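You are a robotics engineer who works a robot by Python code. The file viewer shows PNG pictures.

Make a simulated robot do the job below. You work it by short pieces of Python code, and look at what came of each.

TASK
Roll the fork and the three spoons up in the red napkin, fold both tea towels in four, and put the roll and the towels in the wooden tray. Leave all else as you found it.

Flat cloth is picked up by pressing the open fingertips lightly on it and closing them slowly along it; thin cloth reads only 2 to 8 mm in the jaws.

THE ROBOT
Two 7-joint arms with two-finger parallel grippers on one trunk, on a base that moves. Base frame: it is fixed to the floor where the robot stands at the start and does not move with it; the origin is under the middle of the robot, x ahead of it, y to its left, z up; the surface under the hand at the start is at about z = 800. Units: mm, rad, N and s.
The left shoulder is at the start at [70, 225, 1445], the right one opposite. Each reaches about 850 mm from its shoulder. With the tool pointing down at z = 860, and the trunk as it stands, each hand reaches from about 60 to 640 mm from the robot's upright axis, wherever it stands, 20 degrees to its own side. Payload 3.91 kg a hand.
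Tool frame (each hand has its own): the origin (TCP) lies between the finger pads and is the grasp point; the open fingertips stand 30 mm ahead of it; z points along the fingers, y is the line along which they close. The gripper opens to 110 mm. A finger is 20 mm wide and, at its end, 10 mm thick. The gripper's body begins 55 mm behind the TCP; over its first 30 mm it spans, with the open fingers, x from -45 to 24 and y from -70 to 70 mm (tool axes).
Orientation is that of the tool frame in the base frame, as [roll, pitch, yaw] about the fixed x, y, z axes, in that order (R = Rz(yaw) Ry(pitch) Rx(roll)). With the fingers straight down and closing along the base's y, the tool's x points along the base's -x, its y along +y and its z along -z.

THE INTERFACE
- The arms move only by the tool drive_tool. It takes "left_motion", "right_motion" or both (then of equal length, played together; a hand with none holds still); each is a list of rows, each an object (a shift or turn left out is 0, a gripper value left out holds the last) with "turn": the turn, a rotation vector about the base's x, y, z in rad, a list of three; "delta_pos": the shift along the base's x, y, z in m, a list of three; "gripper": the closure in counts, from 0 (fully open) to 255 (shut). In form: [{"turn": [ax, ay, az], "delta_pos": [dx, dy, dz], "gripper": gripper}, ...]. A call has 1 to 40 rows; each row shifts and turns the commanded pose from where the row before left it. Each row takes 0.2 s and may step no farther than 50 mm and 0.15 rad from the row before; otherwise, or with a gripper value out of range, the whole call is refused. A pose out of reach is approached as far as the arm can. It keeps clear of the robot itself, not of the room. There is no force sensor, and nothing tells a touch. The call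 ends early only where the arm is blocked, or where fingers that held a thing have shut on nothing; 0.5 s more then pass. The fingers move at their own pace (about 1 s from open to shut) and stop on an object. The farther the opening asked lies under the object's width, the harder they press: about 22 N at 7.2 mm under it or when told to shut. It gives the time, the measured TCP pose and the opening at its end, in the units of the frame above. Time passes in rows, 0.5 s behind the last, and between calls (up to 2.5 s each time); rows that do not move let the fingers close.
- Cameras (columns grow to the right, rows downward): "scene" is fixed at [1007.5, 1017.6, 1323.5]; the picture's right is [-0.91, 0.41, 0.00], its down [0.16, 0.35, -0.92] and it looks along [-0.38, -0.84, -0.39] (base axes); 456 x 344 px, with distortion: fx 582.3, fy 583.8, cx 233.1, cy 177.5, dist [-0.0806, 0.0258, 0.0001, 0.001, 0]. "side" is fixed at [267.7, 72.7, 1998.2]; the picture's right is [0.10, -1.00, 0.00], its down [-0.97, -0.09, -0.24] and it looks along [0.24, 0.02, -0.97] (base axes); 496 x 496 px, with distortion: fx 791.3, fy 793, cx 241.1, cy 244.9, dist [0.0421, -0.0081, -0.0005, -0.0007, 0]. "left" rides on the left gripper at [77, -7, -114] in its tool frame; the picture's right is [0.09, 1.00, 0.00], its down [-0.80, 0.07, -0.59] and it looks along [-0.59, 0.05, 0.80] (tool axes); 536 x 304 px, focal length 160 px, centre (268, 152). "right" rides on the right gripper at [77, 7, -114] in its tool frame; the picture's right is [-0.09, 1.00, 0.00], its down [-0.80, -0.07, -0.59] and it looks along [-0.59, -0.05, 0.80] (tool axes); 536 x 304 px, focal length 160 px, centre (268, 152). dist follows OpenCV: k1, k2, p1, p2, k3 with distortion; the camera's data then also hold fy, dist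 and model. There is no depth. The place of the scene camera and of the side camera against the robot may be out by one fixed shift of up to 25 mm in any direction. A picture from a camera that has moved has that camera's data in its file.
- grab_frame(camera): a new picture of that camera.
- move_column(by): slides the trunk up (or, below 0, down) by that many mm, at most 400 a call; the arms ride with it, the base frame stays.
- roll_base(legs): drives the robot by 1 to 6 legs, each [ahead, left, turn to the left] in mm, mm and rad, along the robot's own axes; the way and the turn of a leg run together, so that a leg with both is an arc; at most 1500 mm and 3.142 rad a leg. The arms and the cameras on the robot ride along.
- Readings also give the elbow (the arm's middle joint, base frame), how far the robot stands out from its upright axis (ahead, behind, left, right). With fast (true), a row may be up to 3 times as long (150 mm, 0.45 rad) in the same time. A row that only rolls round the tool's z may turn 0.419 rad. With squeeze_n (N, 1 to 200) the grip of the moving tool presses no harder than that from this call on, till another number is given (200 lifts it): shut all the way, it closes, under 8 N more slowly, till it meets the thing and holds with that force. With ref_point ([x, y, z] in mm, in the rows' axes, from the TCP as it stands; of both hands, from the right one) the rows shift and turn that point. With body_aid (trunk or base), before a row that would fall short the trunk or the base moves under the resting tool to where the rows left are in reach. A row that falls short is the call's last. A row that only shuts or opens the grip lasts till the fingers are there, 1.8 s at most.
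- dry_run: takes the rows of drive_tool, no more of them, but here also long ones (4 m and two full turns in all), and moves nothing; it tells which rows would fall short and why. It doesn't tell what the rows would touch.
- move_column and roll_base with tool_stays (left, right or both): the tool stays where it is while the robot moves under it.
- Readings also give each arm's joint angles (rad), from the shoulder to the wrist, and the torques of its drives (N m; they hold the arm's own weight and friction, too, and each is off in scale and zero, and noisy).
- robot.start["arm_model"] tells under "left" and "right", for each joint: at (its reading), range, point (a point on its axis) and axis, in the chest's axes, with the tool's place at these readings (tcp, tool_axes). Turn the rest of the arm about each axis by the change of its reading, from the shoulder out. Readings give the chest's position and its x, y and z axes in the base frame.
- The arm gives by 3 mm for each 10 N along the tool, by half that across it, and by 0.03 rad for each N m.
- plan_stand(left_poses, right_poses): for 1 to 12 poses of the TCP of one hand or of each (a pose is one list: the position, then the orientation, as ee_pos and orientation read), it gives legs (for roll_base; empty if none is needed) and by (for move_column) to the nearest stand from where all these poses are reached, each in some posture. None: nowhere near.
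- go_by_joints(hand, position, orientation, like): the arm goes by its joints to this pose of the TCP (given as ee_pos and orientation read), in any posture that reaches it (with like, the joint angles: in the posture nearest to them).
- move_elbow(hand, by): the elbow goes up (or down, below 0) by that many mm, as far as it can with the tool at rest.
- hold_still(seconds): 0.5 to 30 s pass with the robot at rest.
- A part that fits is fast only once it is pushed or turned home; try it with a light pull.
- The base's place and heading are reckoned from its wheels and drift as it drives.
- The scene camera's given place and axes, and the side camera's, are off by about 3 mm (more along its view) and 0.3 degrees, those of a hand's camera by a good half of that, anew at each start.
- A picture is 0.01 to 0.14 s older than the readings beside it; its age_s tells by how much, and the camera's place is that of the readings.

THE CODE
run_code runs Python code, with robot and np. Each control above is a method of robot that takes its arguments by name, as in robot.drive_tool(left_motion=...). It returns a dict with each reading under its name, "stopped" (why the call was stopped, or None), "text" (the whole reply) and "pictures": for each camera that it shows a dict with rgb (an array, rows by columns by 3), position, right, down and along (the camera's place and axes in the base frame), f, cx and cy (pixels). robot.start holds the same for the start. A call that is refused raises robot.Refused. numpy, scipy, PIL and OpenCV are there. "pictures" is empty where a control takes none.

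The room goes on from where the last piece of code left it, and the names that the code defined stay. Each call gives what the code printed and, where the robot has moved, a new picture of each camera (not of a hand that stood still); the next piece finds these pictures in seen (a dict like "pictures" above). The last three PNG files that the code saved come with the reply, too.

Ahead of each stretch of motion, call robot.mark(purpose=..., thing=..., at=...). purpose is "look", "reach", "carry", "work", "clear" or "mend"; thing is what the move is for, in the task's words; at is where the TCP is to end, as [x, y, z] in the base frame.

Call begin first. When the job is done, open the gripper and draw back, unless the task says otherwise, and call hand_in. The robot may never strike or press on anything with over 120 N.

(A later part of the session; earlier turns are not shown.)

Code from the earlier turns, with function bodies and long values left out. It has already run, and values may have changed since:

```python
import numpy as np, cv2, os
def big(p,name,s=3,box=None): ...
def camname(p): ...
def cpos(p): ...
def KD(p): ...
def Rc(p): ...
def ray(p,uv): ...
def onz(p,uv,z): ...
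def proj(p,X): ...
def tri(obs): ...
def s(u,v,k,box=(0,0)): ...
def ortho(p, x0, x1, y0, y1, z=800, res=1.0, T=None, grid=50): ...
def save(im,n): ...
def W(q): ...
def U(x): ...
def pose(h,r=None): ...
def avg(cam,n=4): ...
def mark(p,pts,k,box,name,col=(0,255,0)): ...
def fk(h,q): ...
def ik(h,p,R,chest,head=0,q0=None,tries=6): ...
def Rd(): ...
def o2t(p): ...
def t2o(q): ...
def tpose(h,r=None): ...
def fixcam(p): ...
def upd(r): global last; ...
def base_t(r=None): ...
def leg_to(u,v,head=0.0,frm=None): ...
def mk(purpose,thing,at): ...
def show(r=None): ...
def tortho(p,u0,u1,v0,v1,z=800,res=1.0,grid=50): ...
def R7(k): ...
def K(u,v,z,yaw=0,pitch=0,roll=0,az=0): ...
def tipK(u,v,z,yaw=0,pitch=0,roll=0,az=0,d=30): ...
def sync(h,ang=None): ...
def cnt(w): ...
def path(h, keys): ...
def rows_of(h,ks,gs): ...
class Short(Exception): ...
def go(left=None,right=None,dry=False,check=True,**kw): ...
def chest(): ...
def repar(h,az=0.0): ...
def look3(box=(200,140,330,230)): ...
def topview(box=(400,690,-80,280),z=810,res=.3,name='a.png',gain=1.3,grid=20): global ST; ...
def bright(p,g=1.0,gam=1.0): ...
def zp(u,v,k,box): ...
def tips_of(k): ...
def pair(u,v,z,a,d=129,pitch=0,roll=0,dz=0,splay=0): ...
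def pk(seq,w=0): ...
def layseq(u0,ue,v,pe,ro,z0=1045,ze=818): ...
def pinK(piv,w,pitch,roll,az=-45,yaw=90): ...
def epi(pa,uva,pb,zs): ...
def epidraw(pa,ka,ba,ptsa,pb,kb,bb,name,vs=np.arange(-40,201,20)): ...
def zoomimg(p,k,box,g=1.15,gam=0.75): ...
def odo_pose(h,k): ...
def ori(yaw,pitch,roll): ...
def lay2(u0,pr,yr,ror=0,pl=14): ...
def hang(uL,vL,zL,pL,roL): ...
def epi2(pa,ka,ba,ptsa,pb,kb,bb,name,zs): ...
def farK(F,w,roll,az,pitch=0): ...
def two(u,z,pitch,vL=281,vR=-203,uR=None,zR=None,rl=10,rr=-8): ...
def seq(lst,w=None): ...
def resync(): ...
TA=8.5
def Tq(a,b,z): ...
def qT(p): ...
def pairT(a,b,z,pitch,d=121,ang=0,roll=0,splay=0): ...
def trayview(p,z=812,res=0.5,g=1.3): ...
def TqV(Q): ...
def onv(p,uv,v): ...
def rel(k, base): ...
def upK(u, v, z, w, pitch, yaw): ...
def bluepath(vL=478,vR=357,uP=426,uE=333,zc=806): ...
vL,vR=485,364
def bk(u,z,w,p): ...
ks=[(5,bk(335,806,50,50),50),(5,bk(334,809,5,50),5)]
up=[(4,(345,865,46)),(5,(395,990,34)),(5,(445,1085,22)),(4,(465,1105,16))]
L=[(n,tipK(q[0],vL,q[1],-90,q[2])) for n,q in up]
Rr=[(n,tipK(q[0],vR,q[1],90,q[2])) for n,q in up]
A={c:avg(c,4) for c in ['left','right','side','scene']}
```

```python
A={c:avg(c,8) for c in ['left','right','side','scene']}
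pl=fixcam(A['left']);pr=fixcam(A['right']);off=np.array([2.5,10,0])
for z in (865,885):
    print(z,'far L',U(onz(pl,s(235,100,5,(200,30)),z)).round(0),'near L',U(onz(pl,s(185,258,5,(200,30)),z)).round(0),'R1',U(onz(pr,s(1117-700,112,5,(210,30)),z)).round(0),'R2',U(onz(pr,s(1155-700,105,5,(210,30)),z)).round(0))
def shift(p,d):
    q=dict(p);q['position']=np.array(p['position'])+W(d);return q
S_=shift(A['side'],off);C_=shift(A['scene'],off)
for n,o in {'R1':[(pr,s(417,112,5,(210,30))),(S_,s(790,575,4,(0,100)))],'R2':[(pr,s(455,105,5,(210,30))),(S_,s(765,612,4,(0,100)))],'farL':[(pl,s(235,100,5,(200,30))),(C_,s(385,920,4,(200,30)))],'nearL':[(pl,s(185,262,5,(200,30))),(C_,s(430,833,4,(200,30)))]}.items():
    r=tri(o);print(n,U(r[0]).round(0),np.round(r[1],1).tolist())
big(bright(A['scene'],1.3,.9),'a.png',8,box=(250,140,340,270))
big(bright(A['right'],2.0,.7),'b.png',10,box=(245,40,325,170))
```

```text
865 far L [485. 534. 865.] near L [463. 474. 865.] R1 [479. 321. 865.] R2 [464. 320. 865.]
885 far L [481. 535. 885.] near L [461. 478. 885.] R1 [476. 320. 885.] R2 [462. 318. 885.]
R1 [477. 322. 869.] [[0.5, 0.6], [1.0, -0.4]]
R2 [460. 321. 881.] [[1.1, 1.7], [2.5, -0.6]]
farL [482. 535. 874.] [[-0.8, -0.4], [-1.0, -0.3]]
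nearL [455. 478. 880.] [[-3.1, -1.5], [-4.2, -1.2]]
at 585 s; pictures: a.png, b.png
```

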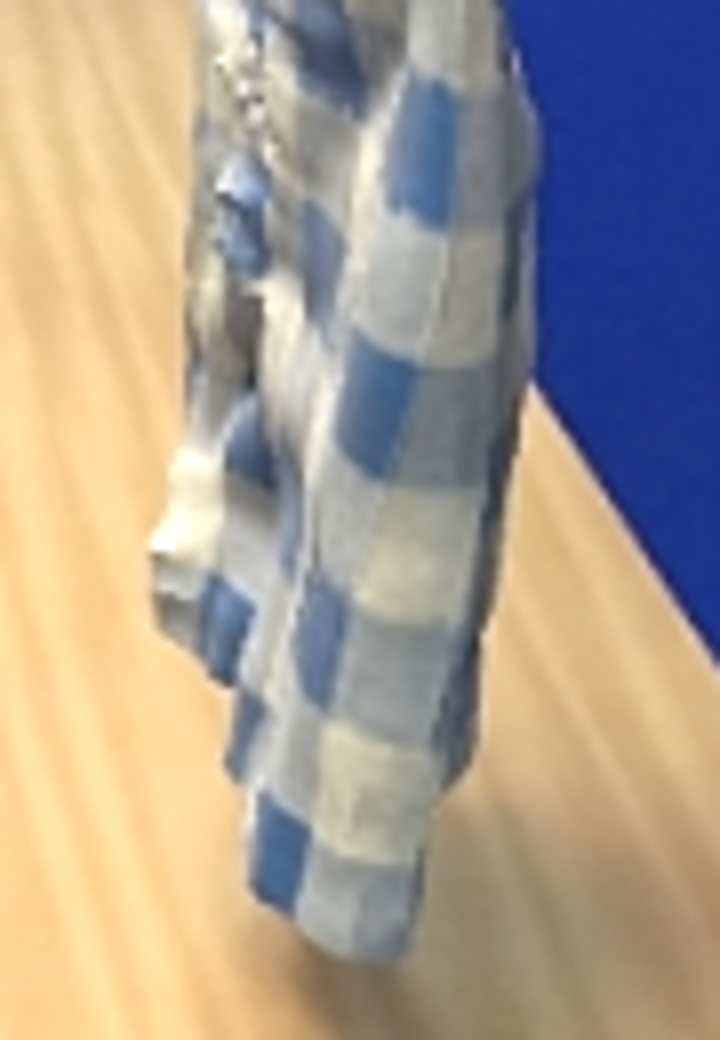

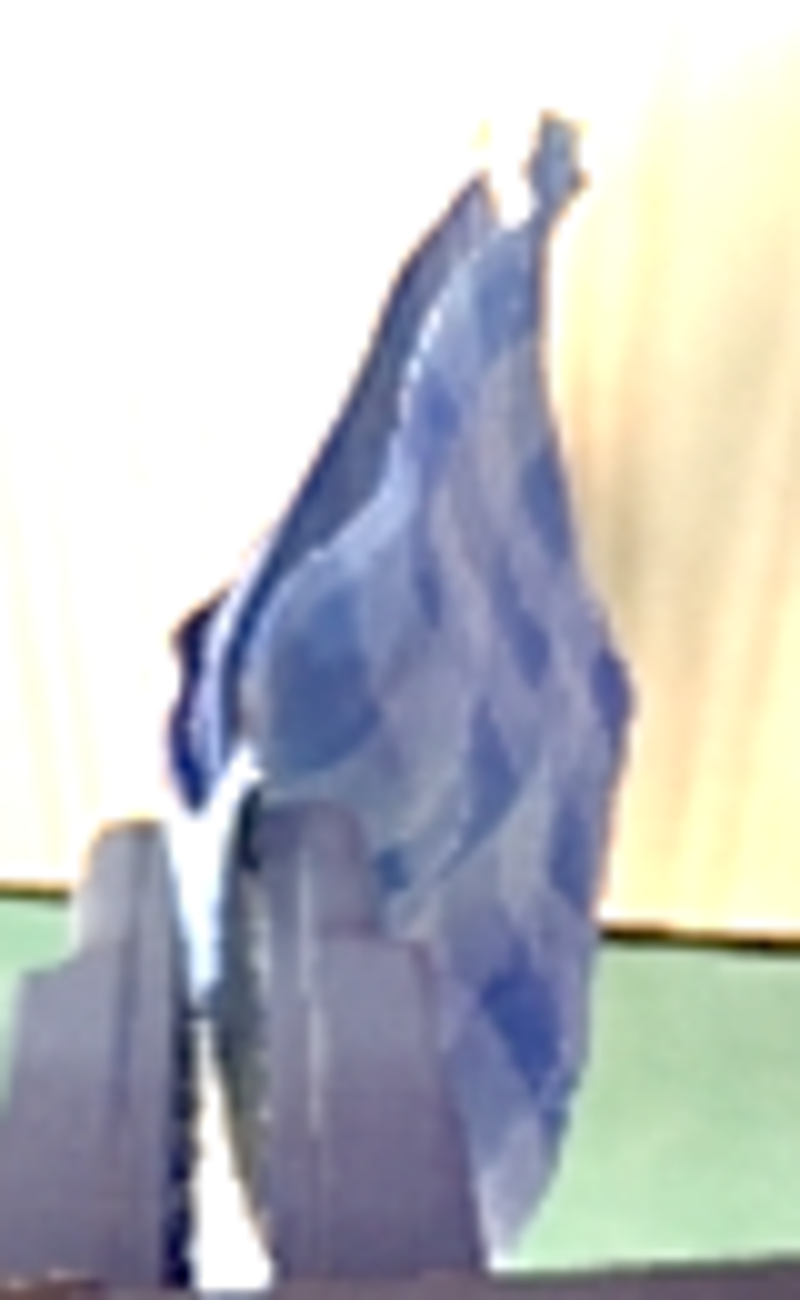

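```python
def layB(b=10,ang=6,pe=-8):
    P=[(7,(-182,1095,8)),(4,(-180,1050,4)),(4,(-128,1022,0)),(4,(-55,962,-3)),(4,(20,895,pe*.7)),(5,(88,838,pe)),(4,(120,880,pe))]
    return [(n,pairT(a,b,z,p,121,ang)) for n,(a,z,p) in P]
for ab in (-470,-500,-530):
  for pe in (0,-12):
    base=np.r_[Tq(ab,10,0)[:2],np.radians(TA)]
    L,Rr=seq(layB(pe=pe))
    f=lambda S:[(q[0],rel(q[1],base))+tuple(q[2:]) for q in S]
    print(ab,pe,end=' ');go(f(L),f(Rr),dry=True)
```

```text
-470 0 32 left hand would fall short: row 6, 24 (row 6: the arm would meet the robot's body; short by 8.0 mm and 0.0 rad; another posture of the arm reaches the last pose; with body_aid the robot looks for a place from which the rows are in reach)
right hand would fall short: row 25 (row 25: the arm would meet the robot's body; short by 19.0 mm and 0.0 rad; another posture of the arm reaches the last pose; with body_aid the robot looks for a place from which the rows are in reach)
-470 -12 32 left hand would fall short: row 6, 23, 29 (row 6: the arm would meet the robot's body; short by 8.0 mm and 0.0 rad; the last pose is in reach with the trunk moved by -150.0 mm; with body_aid the robot looks for a place from which the rows are in reach)
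right hand would fall short: row 23, 29 (row 23: the arm would meet the robot's body; short by 21.0 mm and 0.017 rad; the last pose is in reach with the trunk moved by -200.0 mm; with body_aid the robot looks for a place from which the rows are in reach)
-500 0 32 left hand would fall short: row 29 (row 29: the arm is stretched; short by 9.0 mm and 0.0 rad; the last pose is in reach with the trunk moved by -150.0 mm; with body_aid the robot looks for a place from which the rows are in reach)
right hand would fall short: row 28, 29 (row 28: the arm is stretched; short by 11.0 mm and 0.0 rad; the last pose is in reach with the trunk moved by -150.0 mm; with body_aid the robot looks for a place from which the rows are in reach)
-500 -12 32 left hand would fall short: row 26, 27, 28, 29 (row 26: the arm is stretched; short by 8.0 mm and 0.0 rad; the last pose is in reach with the trunk moved by -100.0 mm; with body_aid the robot looks for a place from which the rows are in reach)
right hand would fall short: row 26, 27, 28, 29 (row 26: the arm is stretched; short by 18.0 mm and 0.017 rad; the last pose is in reach with the trunk moved by -150.0 mm; with body_aid the robot looks for a place from which the rows are in reach)
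-530 0 32 left hand would fall short: row 27, 28, 29 (row 27: the arm is stretched; short by 12.0 mm and 0.0 rad; the last pose is in reach with the trunk moved by -200.0 mm; with body_aid the robot looks for a place from which the rows are in reach)
right hand would fall short: row 26, 27, 28, 29 (row 26: the arm is stretched; short by 7.0 mm and 0.0 rad; the last pose is in reach with the trunk moved by -100.0 mm; with body_aid the robot looks for a place from which the rows are in reach)
-530 -12 32 left hand would fall short: row 25, 26, 27, 28, 29 (row 25: the arm is stretched; short by 11.0 mm and 0.0 rad; the last pose is in reach with the trunk moved by -200.0 mm; with body_aid the robot looks for a place from which the rows are in reach)
right hand would fall short: row 25, 26, 27, 28, 29 (row 25: the arm is stretched; short by 21.0 mm and 0.017 rad; the last pose is in reach with the trunk moved by -250.0 mm; with body_aid the robot looks for a place from which the rows are in reach)
at 585 s; pictures: scene, side
```

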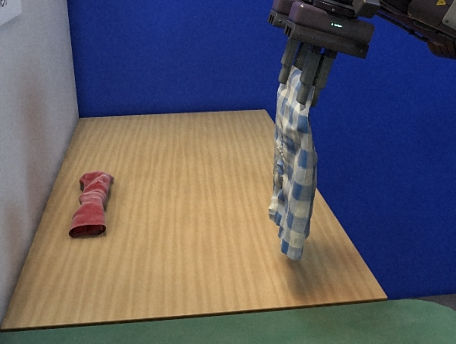

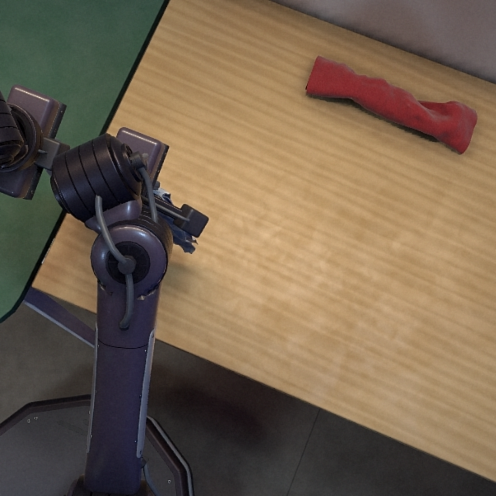

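```python
for ab in (-490,-510):
 for dz in (55,100,140):
  for pe in (-10,):
    base=np.r_[Tq(ab,10,0)[:2],np.radians(TA)]
    L,Rr=seq(layB(pe=pe))
    def f(S):
        o=[]
        for i,q in enumerate(S):
            k=rel(q[1],base);k[2]+=dz if i else (dz-55);o.append((q[0],k)+tuple(q[2:]))
        return o
    print(ab,dz,pe,end=' ');go(f(L),f(Rr),dry=True)
```

```text
-490 55 -10 32 left hand would fall short: row 9, 10 (row 9: joint 6 at its end (1 is at the shoulder); short by 3.0 mm and 0.017 rad; another posture of the arm reaches the last pose; with body_aid the robot looks for a place from which the rows are in reach)
right hand would fall short: row 9, 10 (row 9: joint 6 at its end (1 is at the shoulder); short by 4.0 mm and 0.017 rad; the last pose is in reach with the trunk moved by -50.0 mm; with body_aid the robot looks for a place from which the rows are in reach)
-490 100 -10 32 left hand would fall short: row 4, 5, 6, 7, 8, 9, 27, 28, 29, 30 (row 4: joint 6 at its end (1 is at the shoulder); short by 13.0 mm and 0.017 rad; another posture of the arm reaches the last pose; with body_aid the robot looks for a place from which the rows are in reach)
right hand would fall short: row 4, 5, 6, 7, 8, 9, 27, 28, 29, 30 (row 4: joint 6 at its end (1 is at the shoulder); short by 10.0 mm and 0.017 rad; another posture of the arm reaches the last pose; with body_aid the robot looks for a place from which the rows are in reach)
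-490 140 -10 32 left hand would fall short: row 3, 4, 5, 6, 7, 8, 9, 26, 27, 28, 29, 30 (row 3: joint 6 at its end (1 is at the shoulder); short by 11.0 mm and 0.0 rad; another posture of the arm reaches the last pose; with body_aid the robot looks for a place from which the rows are in reach)
right hand would fall short: row 3, 4, 5, 6, 7, 8, 9, 26, 27, 28, 29, 30 (row 3: joint 6 at its end (1 is at the shoulder); short by 9.0 mm and 0.0 rad; another posture of the arm reaches the last pose; with body_aid the robot looks for a place from which the rows are in reach)
-510 55 -10 32 left hand would fall short: row 9, 10, 29 (row 9: joint 6 at its end (1 is at the shoulder); short by 4.0 mm and 0.017 rad; the last pose is in reach with the trunk moved by -50.0 mm; with body_aid the robot looks for a place from which the rows are in reach)
right hand would fall short: row 9, 10, 28, 29 (row 9: joint 6 at its end (1 is at the shoulder); short by 4.0 mm and 0.017 rad; the last pose is in reach with the trunk moved by -100.0 mm; with body_aid the robot looks for a place from which the rows are in reach)
-510 100 -10 32 left hand would fall short: row 4, 5, 6, 7, 8, 9, 27, 28, 29, 30 (row 4: joint 6 at its end (1 is at the shoulder); short by 9.0 mm and 0.017 rad; another posture of the arm reaches the last pose; with body_aid the robot looks for a place from which the rows are in reach)
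right hand would fall short: row 4, 5, 6, 7, 8, 9, 26, 27, 28, 29, 30 (row 4: joint 6 at its end (1 is at the shoulder); short by 6.0 mm and 0.0 rad; the last pose is in reach with the trunk moved by -50.0 mm; with body_aid the robot looks for a place from which the rows are in reach)
-510 140 -10 32 left hand would fall short: row 3, 4, 5, 6, 7, 8, 9, 26, 27, 28, 29, 30 (row 3: joint 6 at its end (1 is at the shoulder); short by 9.0 mm and 0.0 rad; another posture of the arm reaches the last pose; with body_aid the robot looks for a place from which the rows are in reach)
right hand would fall short: row 3, 4, 5, 6, 7, 8, 9, 25, 26, 27, 28, 29, 30 (row 3: joint 6 at its end (1 is at the shoulder); short by 8.0 mm and 0.0 rad; another posture of the arm reaches the last pose; with body_aid the robot looks for a place from which the rows are in reach)
at 585 s; pictures: scene, side
```

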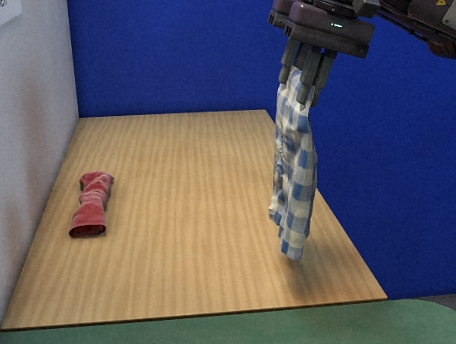

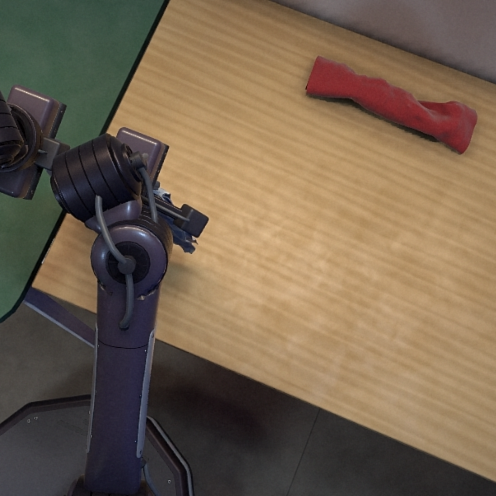

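```python
def layB(b=10,ang=6,pe=-8,p0=14):
    P=[(7,(-182,1105,p0)),(1,(-182,1050,p0)),(5,(-128,1024,p0-2)),(4,(-55,962,p0-7)),(4,(20,895,-2)),(5,(88,838,pe)),(4,(120,880,pe))]
    return [(n,pairT(a,b,z,p,121,ang)) for n,(a,z,p) in P]
for ab in (-490,):
 for dz in (55,70):
  for pe,p0 in ((-10,14),(-10,18)):
    base=np.r_[Tq(ab,10,0)[:2],np.radians(TA)]
    L,Rr=seq(layB(pe=pe,p0=p0))
    def f(S):
        o=[]
        for i,q in enumerate(S):
            k=rel(q[1],base);k[2]+=dz if i else (dz-55);o.append((q[0],k)+tuple(q[2:]))
        return o
    print(ab,dz,pe,p0,end=' ');go(f(L),f(Rr),dry=True)
```

```text
-490 55 -10 14 30 left hand would fall short: row 6, 7, 26, 27 (row 6: the arm would meet the robot's body; short by 12.0 mm and 0.0 rad; another posture of the arm reaches the last pose; with body_aid the robot looks for a place from which the rows are in reach)
right hand would fall short: row 26, 27 (row 26: the arm is stretched; short by 5.0 mm and 0.0 rad; the last pose is in reach with the trunk moved by -50.0 mm; with body_aid the robot looks for a place from which the rows are in reach)
-490 55 -10 18 30 left hand would fall short: row 6, 7, 25, 26, 27 (row 6: the arm would meet the robot's body; short by 24.0 mm and 0.017 rad; another posture of the arm reaches the last pose; with body_aid the robot looks for a place from which the rows are in reach)
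right hand would fall short: row 26, 27 (row 26: the arm is stretched; short by 4.0 mm and 0.0 rad; the last pose is in reach with the trunk moved by -50.0 mm; with body_aid the robot looks for a place from which the rows are in reach)
-490 70 -10 14 30 left hand would fall short: row 6, 7, 26, 27, 29 (row 6: the arm would meet the robot's body; short by 12.0 mm and 0.0 rad; another posture of the arm reaches the last pose; with body_aid the robot looks for a place from which the rows are in reach)
right hand would fall short: row 27 (row 27: the arm is stretched; short by 6.0 mm and 0.0 rad; the last pose is in reach with the trunk moved by -50.0 mm; with body_aid the robot looks for a place from which the rows are in reach)
-490 70 -10 18 30 left hand would fall short: row 6, 7, 26, 27, 29 (row 6: the arm would meet the robot's body; short by 24.0 mm and 0.017 rad; another posture of the arm reaches the last pose; with body_aid the robot looks for a place from which the rows are in reach)
right hand would fall short: row 27 (row 27: joint 4 at its end (1 is at the shoulder); short by 5.0 mm and 0.0 rad; the last pose is in reach with the trunk moved by -50.0 mm; with body_aid the robot looks for a place from which the rows are in reach)
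at 585 s; pictures: scene, side
```

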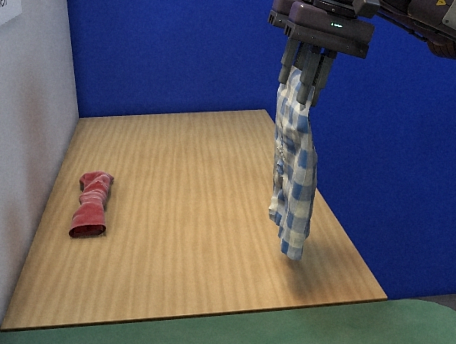

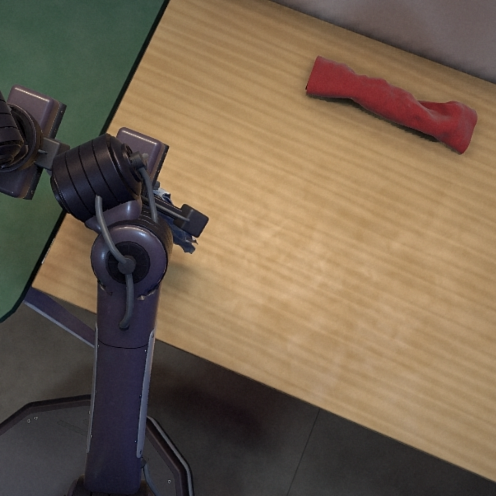

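```python
def layB(b=10,ang=6,pe=-4,p0=9,a0=-176):
    P=[(7,(a0,1105,p0)),(1,(a0,1050,p0)),(5,(-125,1024,p0)),(4,(-55,962,p0-3)),(4,(20,895,1)),(5,(88,838,pe)),(4,(122,880,pe+4))]
    return [(n,pairT(a,b,z,p,121,ang)) for n,(a,z,p) in P]
for ab in (-490,-500):
 for dz in (55,):
  for pe,p0 in ((-4,9),(-4,11)):
    base=np.r_[Tq(ab,10,0)[:2],np.radians(TA)]
    L,Rr=seq(layB(pe=pe,p0=p0))
    def f(S):
        o=[]
        for i,q in enumerate(S):
            k=rel(q[1],base);k[2]+=dz if i else (dz-55);o.append((q[0],k)+tuple(q[2:]))
        return o
    print(ab,dz,pe,p0,end=' ');go(f(L),f(Rr),dry=True)
```

```text
-490 55 -4 9 30 every row is in reach
-490 55 -4 11 30 left hand would fall short: row 23 (row 23: the arm would meet the robot's body; short by 10.0 mm and 0.017 rad; another posture of the arm reaches the last pose; with body_aid the robot looks for a place from which the rows are in reach)
-500 55 -4 9 30 every row is in reach
-500 55 -4 11 30 every row is in reach
at 585 s; pictures: scene, side
```

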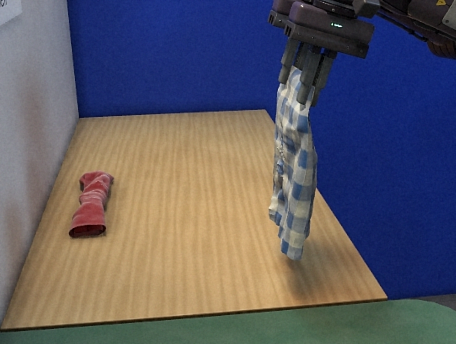

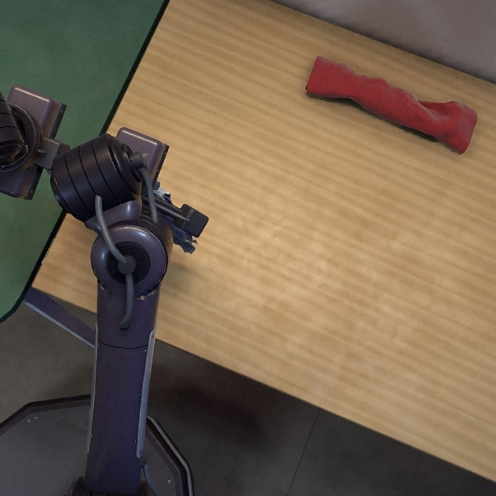

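```python
mk('carry','blue tea towel',pairT(88,10,838,-4,121,6)[1][:3])
b=Tq(-497,10,0)
r=upd(robot.roll_base(legs=[leg_to(b[0],b[1],np.radians(TA))]))
resync();show();print(qT(np.r_[base_t()[:2],0]))
A={c:avg(c,8) for c in ['left','right']}
save(np.hstack([trayview(A['left'],824,.6,1.5),trayview(A['right'],824,.6,1.1)]),'a.png')
big(np.vstack([bright(A['left'],1.4,.85),bright(A['right'],1.2,.85)]),'b.png',2)
```

```text
left rot off [-0.19 -0.24 -0.23]
right rot off [-0.18  0.05 -0.2 ]
left [ 515.5 1117.3 1134.5] z [ 0.27  0.05 -0.96] y [0.95 0.15 0.27] w 4.1 q [ 0.23 -0.12 -0.29  1.83 -0.5  -1.85 -0.8 ] tq [11.75, -3.57, 0.09, 6.28, 0.21, 0.22, -0.08]
right [ 533.9  997.1 1134.5] z [ 0.27  0.04 -0.96] y [-0.95 -0.15 -0.28] w 5.9 q [ 0.23 -0.11 -0.3   1.84 -0.45 -1.84 -0.84] tq [11.4, -4.43, -0.29, 10.64, 0.2, 0.3, -0.14]
t 589.6 base [ 21.67 987.13   0.15] chest z 1446.0
[-498.59   14.99    0.  ]
at 590 s; pictures: scene, right, left, side, a.png, b.png
```

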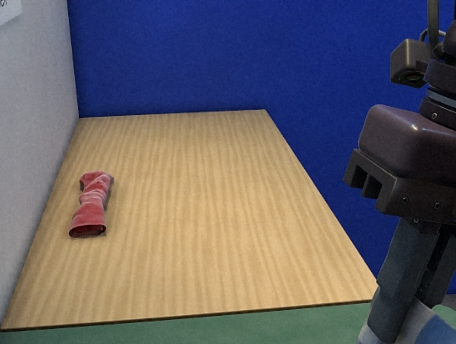

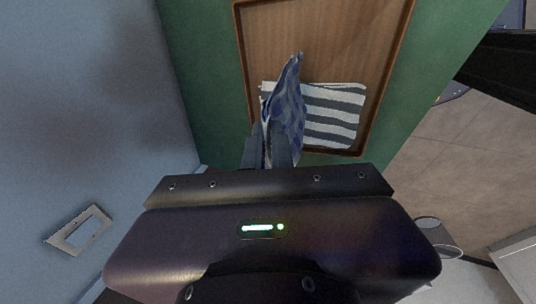

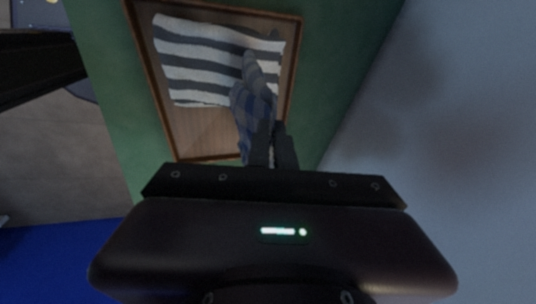

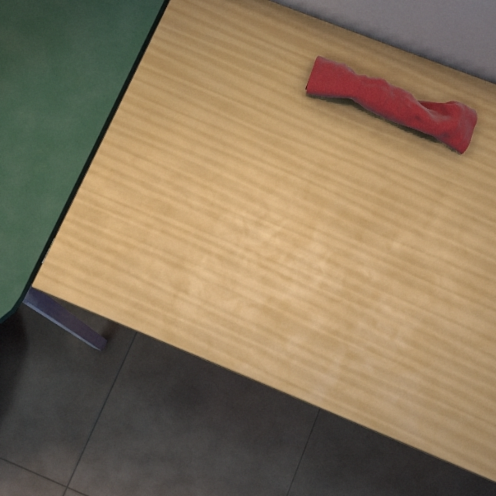

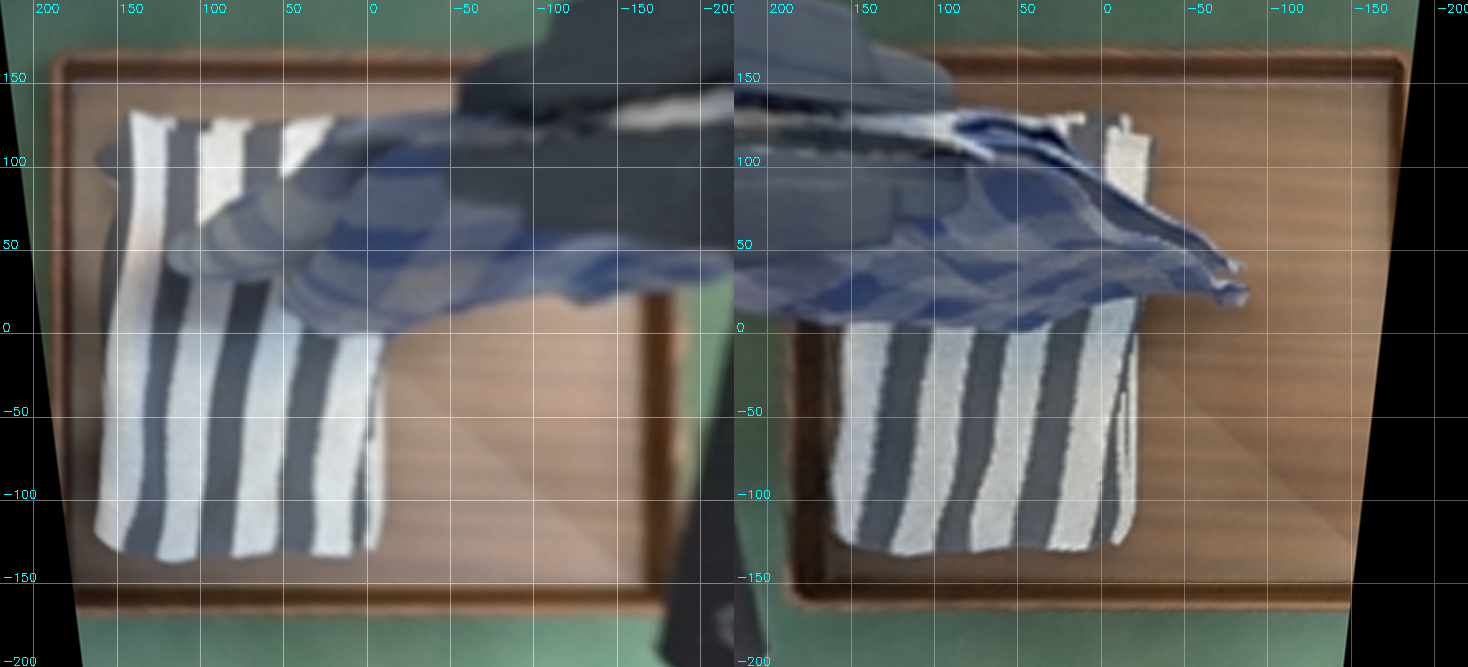

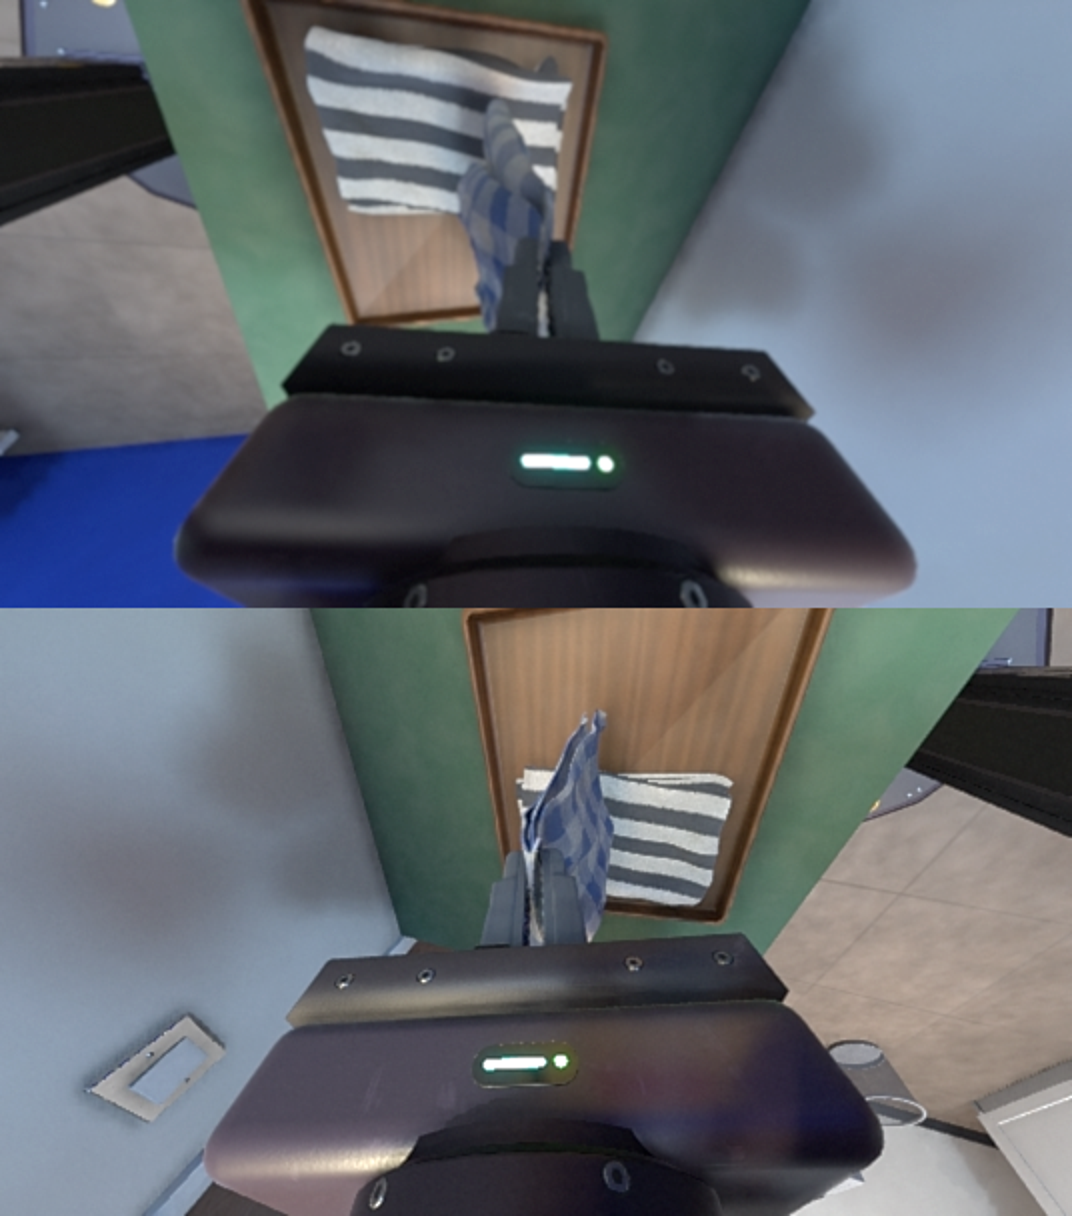

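```python
LB=layB(b=12,pe=-4,p0=10,a0=-178)
go(*seq([(9,LB[0][1])]))
r=upd(robot.move_column(by=-55));resync();show()
go(*seq(LB[2:]),dry=True)
go(*seq(LB[2:4]))
A={c:avg(c,6) for c in ['left','right']}
big(bright(A['left'],1.5,.85),'a.png',4,box=(120,0,400,190));big(bright(A['right'],1.3,.85),'b.png',4,box=(140,0,420,190))
```

```text
left at [ 318.5 1090.9 1136.1] err [-0.4  1.6  1.6] rot [ 0.1 -0.2 -0. ] w 4.1 q [-0.13  0.25 -0.69  2.39 -0.04 -1.99 -0.7 ] tq [3.97, -1.92, 1.03, 5.99, 0.15, 0.18, -0.1]
right at [ 348.8  973.4 1136.7] err [-0.4  1.2  2.2] rot [-0.  -0.2  0.2] w 5.9 q [-0.16  0.14 -0.61  2.35 -0.19 -2.   -0.88] tq [3.82, -3.24, 0.34, 10.88, 0.2, 0.01, -0.17]
left rot off [-0.12  0.21  0.03]
right rot off [-0.01  0.23 -0.18]
left [ 318.3 1089.8 1081.5] z [ 0.17  0.03 -0.98] y [0.95 0.25 0.18] w 4.1 q [-0.13  0.25 -0.69  2.39 -0.04 -1.99 -0.7 ] tq [3.61, -1.56, 0.61, 6.1, 0.14, 0.23, -0.05]
right [ 349.   973.4 1082.4] z [ 0.18  0.03 -0.98] y [-0.95 -0.25 -0.18] w 5.9 q [-0.16  0.14 -0.61  2.35 -0.19 -2.   -0.88] tq [3.66, -1.92, 0.13, 10.1, 0.14, 0.21, -0.05]
t 595.4 base [ 21.68 987.44   0.15] chest z 1391.2
22 every row is in reach
left at [ 442.3 1108.7  992.6] err [0.2 0.9 0.8] rot [-0.2 -0.1 -0.1] w 4.1 q [ 0.03  0.04 -0.48  1.87 -0.04 -1.77 -0.96] tq [8.53, -3.57, 0.61, 6.99, 0.11, 0.06, -0.08]
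right at [472.6 990.5 992.3] err [ 0.2 -0.1  0.5] rot [ 0.1 -0.  -0.3] w 5.9 q [ 0.05 -0.01 -0.42  1.83 -0.18 -1.77 -1.07] tq [8.36, -3.06, -0.1, 11.25, 0.13, 0.13, -0.07]
at 599 s; pictures: scene, right, left, side, a.png, b.png
```

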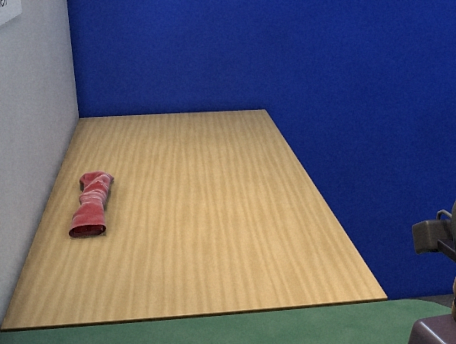

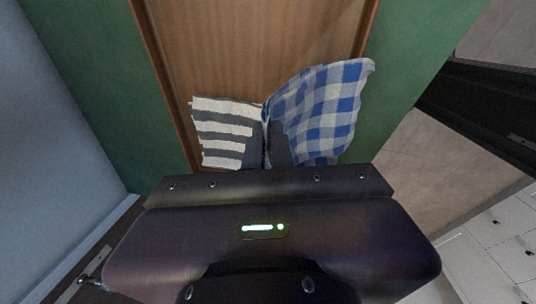

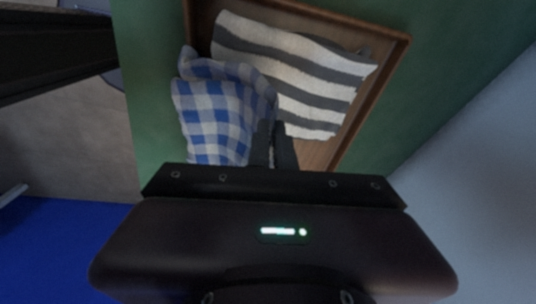

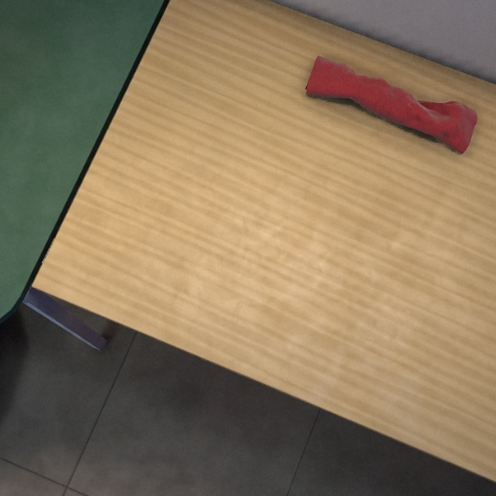

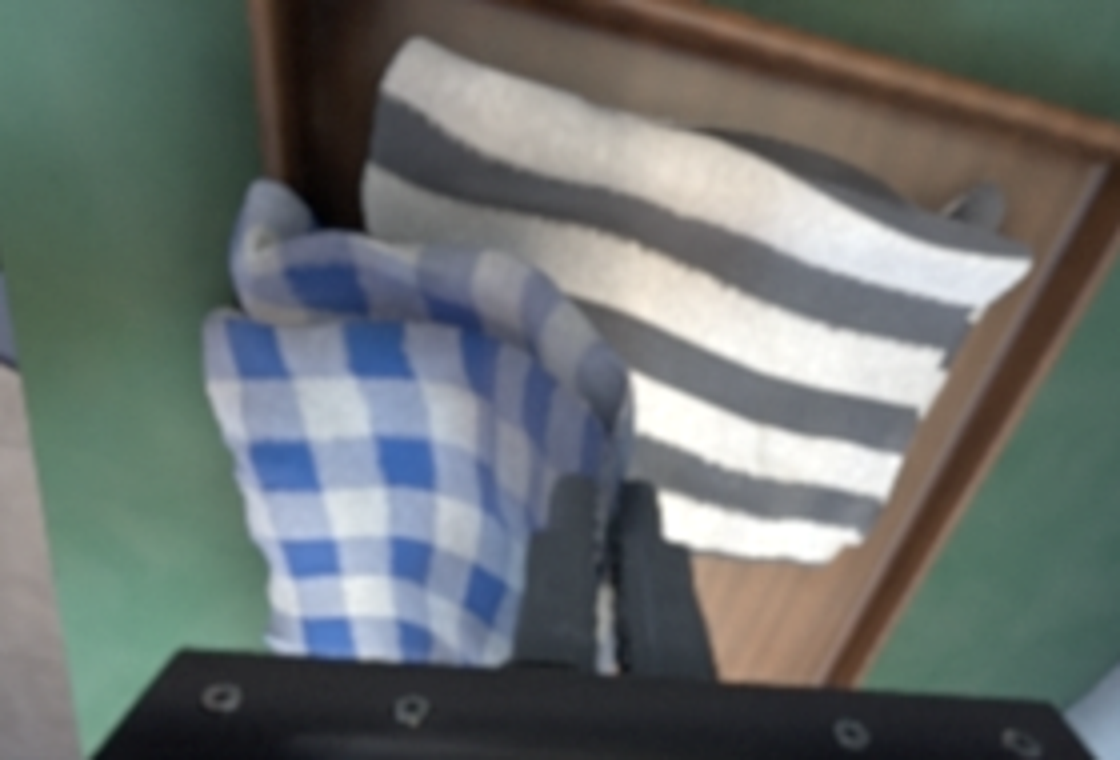

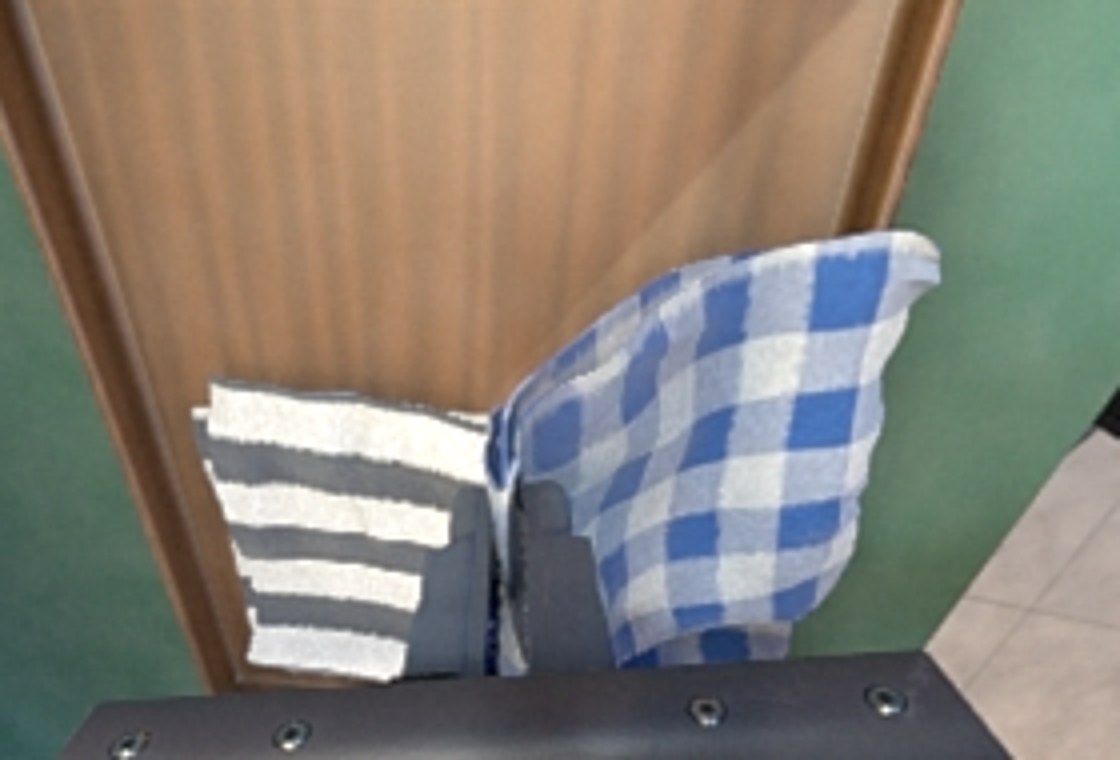

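```python
go(*seq([(5,pairT(25,12,900,1,121,6)),(6,pairT(92,12,842,-4,121,6))]))
A={c:avg(c,6) for c in ['left','right']}
big(bright(A['left'],1.5,.85),'a.png',3,box=(0,0,400,220));big(bright(A['right'],1.3,.85),'b.png',3,box=(140,0,536,220))
save(np.hstack([trayview(A['left'],820,.6,1.5),trayview(A['right'],820,.6,1.1)]),'c.png')
```

```text
left at [ 594.7 1130.8  872. ] err [1.6 0.5 0.1] rot [-0.1 -0.1 -0.1] w 4.1 q [ 0.66 -0.18 -0.22  0.65 -0.08 -1.39 -1.1 ] tq [16.91, -3.78, 0.14, 6.44, 0.01, -0.04, -0.07]
right at [ 623.  1013.7  872.4] err [-0.4  0.5  0.5] rot [ 0.1 -0.1 -0.3] w 5.9 q [ 0.73 -0.18 -0.22  0.53 -0.16 -1.34 -1.23] tq [17.94, -3.19, 0.24, 10.28, 0.0, -0.05, -0.13]
at 603 s; pictures: scene, right, left, side, a.png, b.png, c.png
```

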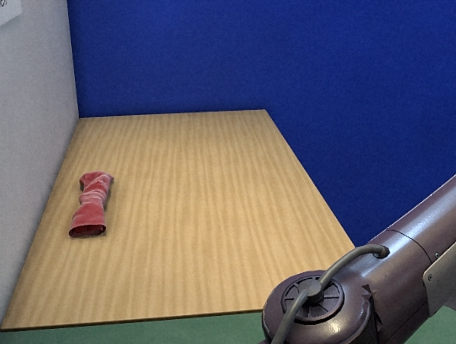

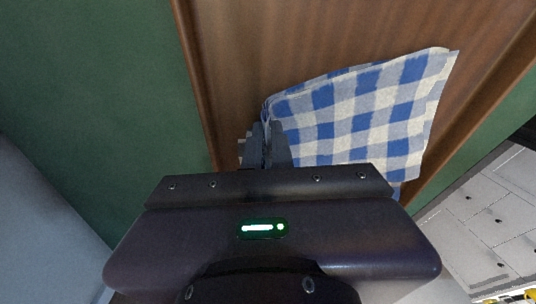

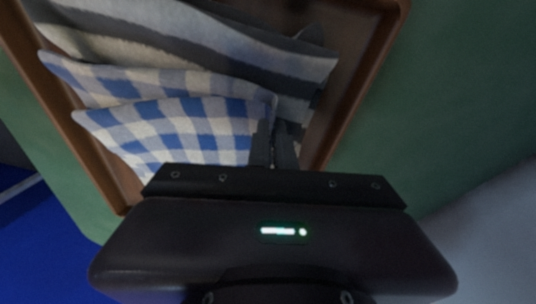

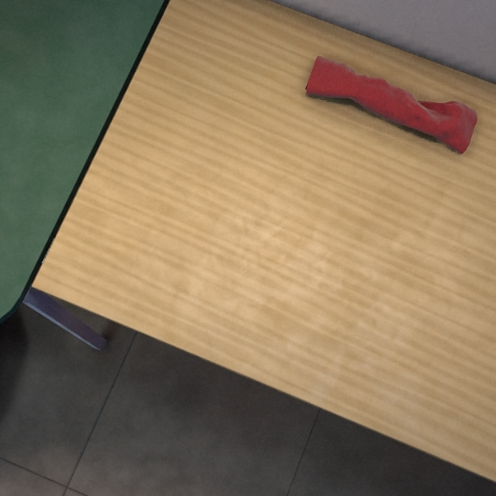

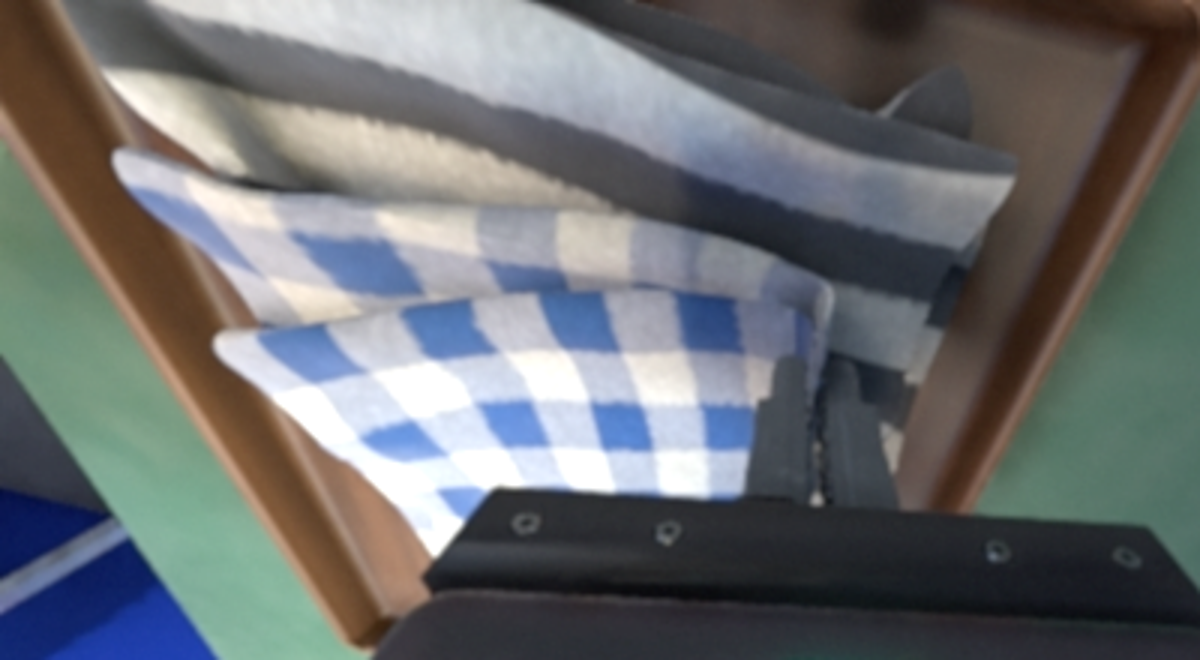

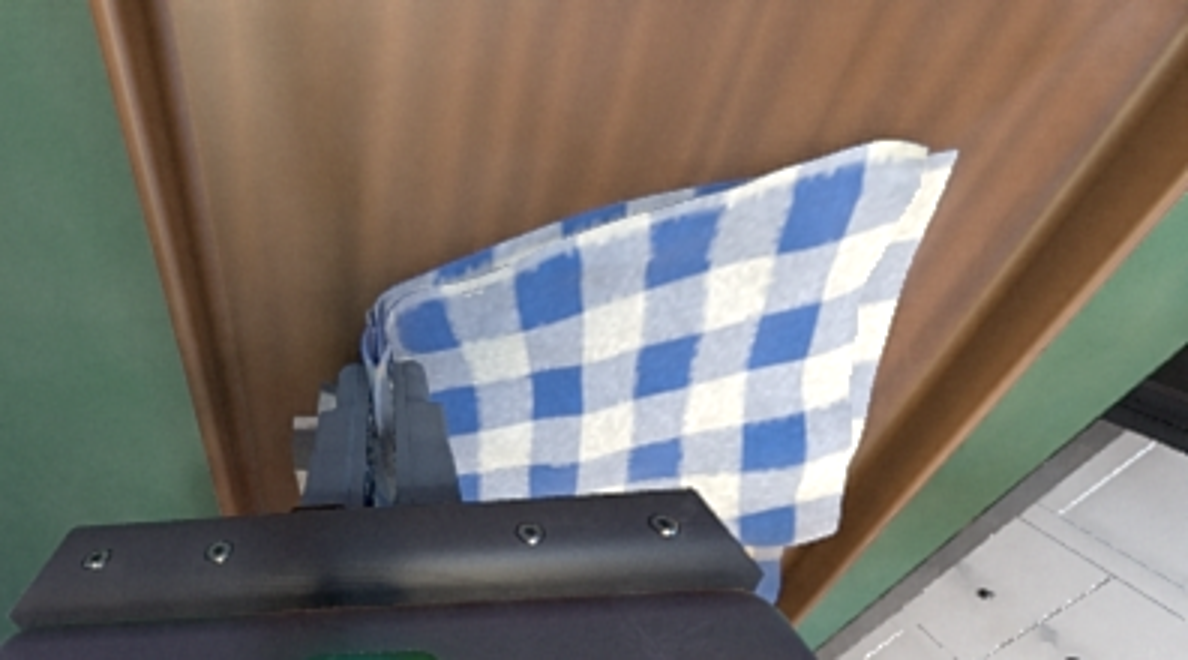

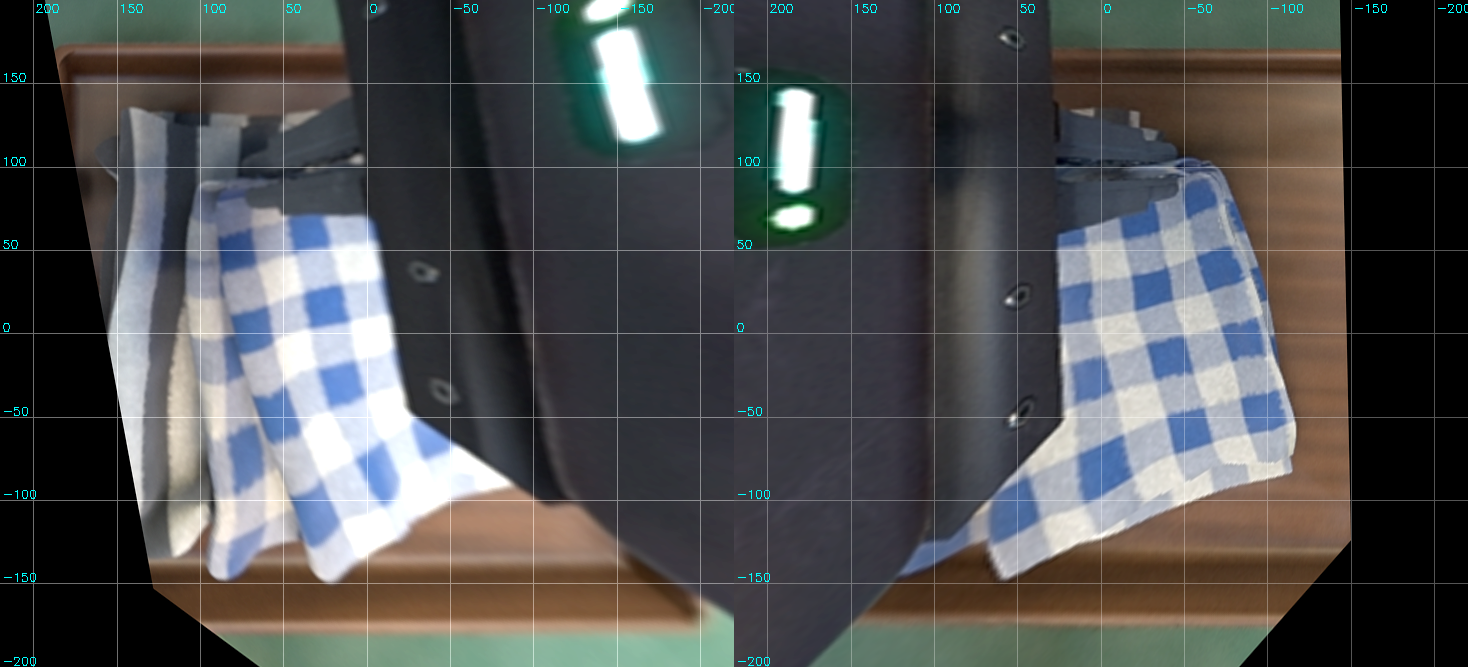

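```python
a=pairT(93,12,838,-4,121,6);b=pairT(118,12,868,0,121,6);c=pairT(90,12,925,6,140,6)
l4=tipK(*Tq(-60,70,950),-75,8,0,TA);r4=tipK(*Tq(-10,-110,960),90,10,0,TA)
Lk=[(3,a[0],34),(4,b[0]),(3,c[0]),(7,l4)];Rk=[(3,a[1],34),(4,b[1]),(3,c[1]),(7,r4)]
mk('clear','blue tea towel',l4[:3])
go(Lk,Rk)
A={c:avg(c,6) for c in ['left','right']}
big(bright(A['left'],1.5,.85),'a.png',3,box=(100,0,460,200));big(bright(A['right'],1.3,.85),'b.png',3,box=(100,0,460,200))
save(np.hstack([trayview(A['left'],822,.6,1.5),trayview(A['right'],822,.6,1.1)]),'c.png')
```

```text
left at [ 443.7 1106.3  980.4] err [0.5 0.5 0.7] rot [-0.3  0.4 -0.1] w 34.0 q [ 0.04  0.07 -0.53  1.85  0.1  -1.73 -0.88] tq [7.51, -3.01, 1.05, 7.33, 0.0, 0.07, -0.06]
right at [517.1 933.9 990.3] err [-1.1 -1.1  0.8] rot [0.1 0.2 0.2] w 34.0 q [ 0.06 -0.01 -0.22  1.81 -0.25 -1.7  -1.1 ] tq [9.6, -2.4, 0.02, 12.08, 0.12, 0.05, -0.07]
at 607 s; pictures: scene, right, left, side, a.png, b.png, c.png
```

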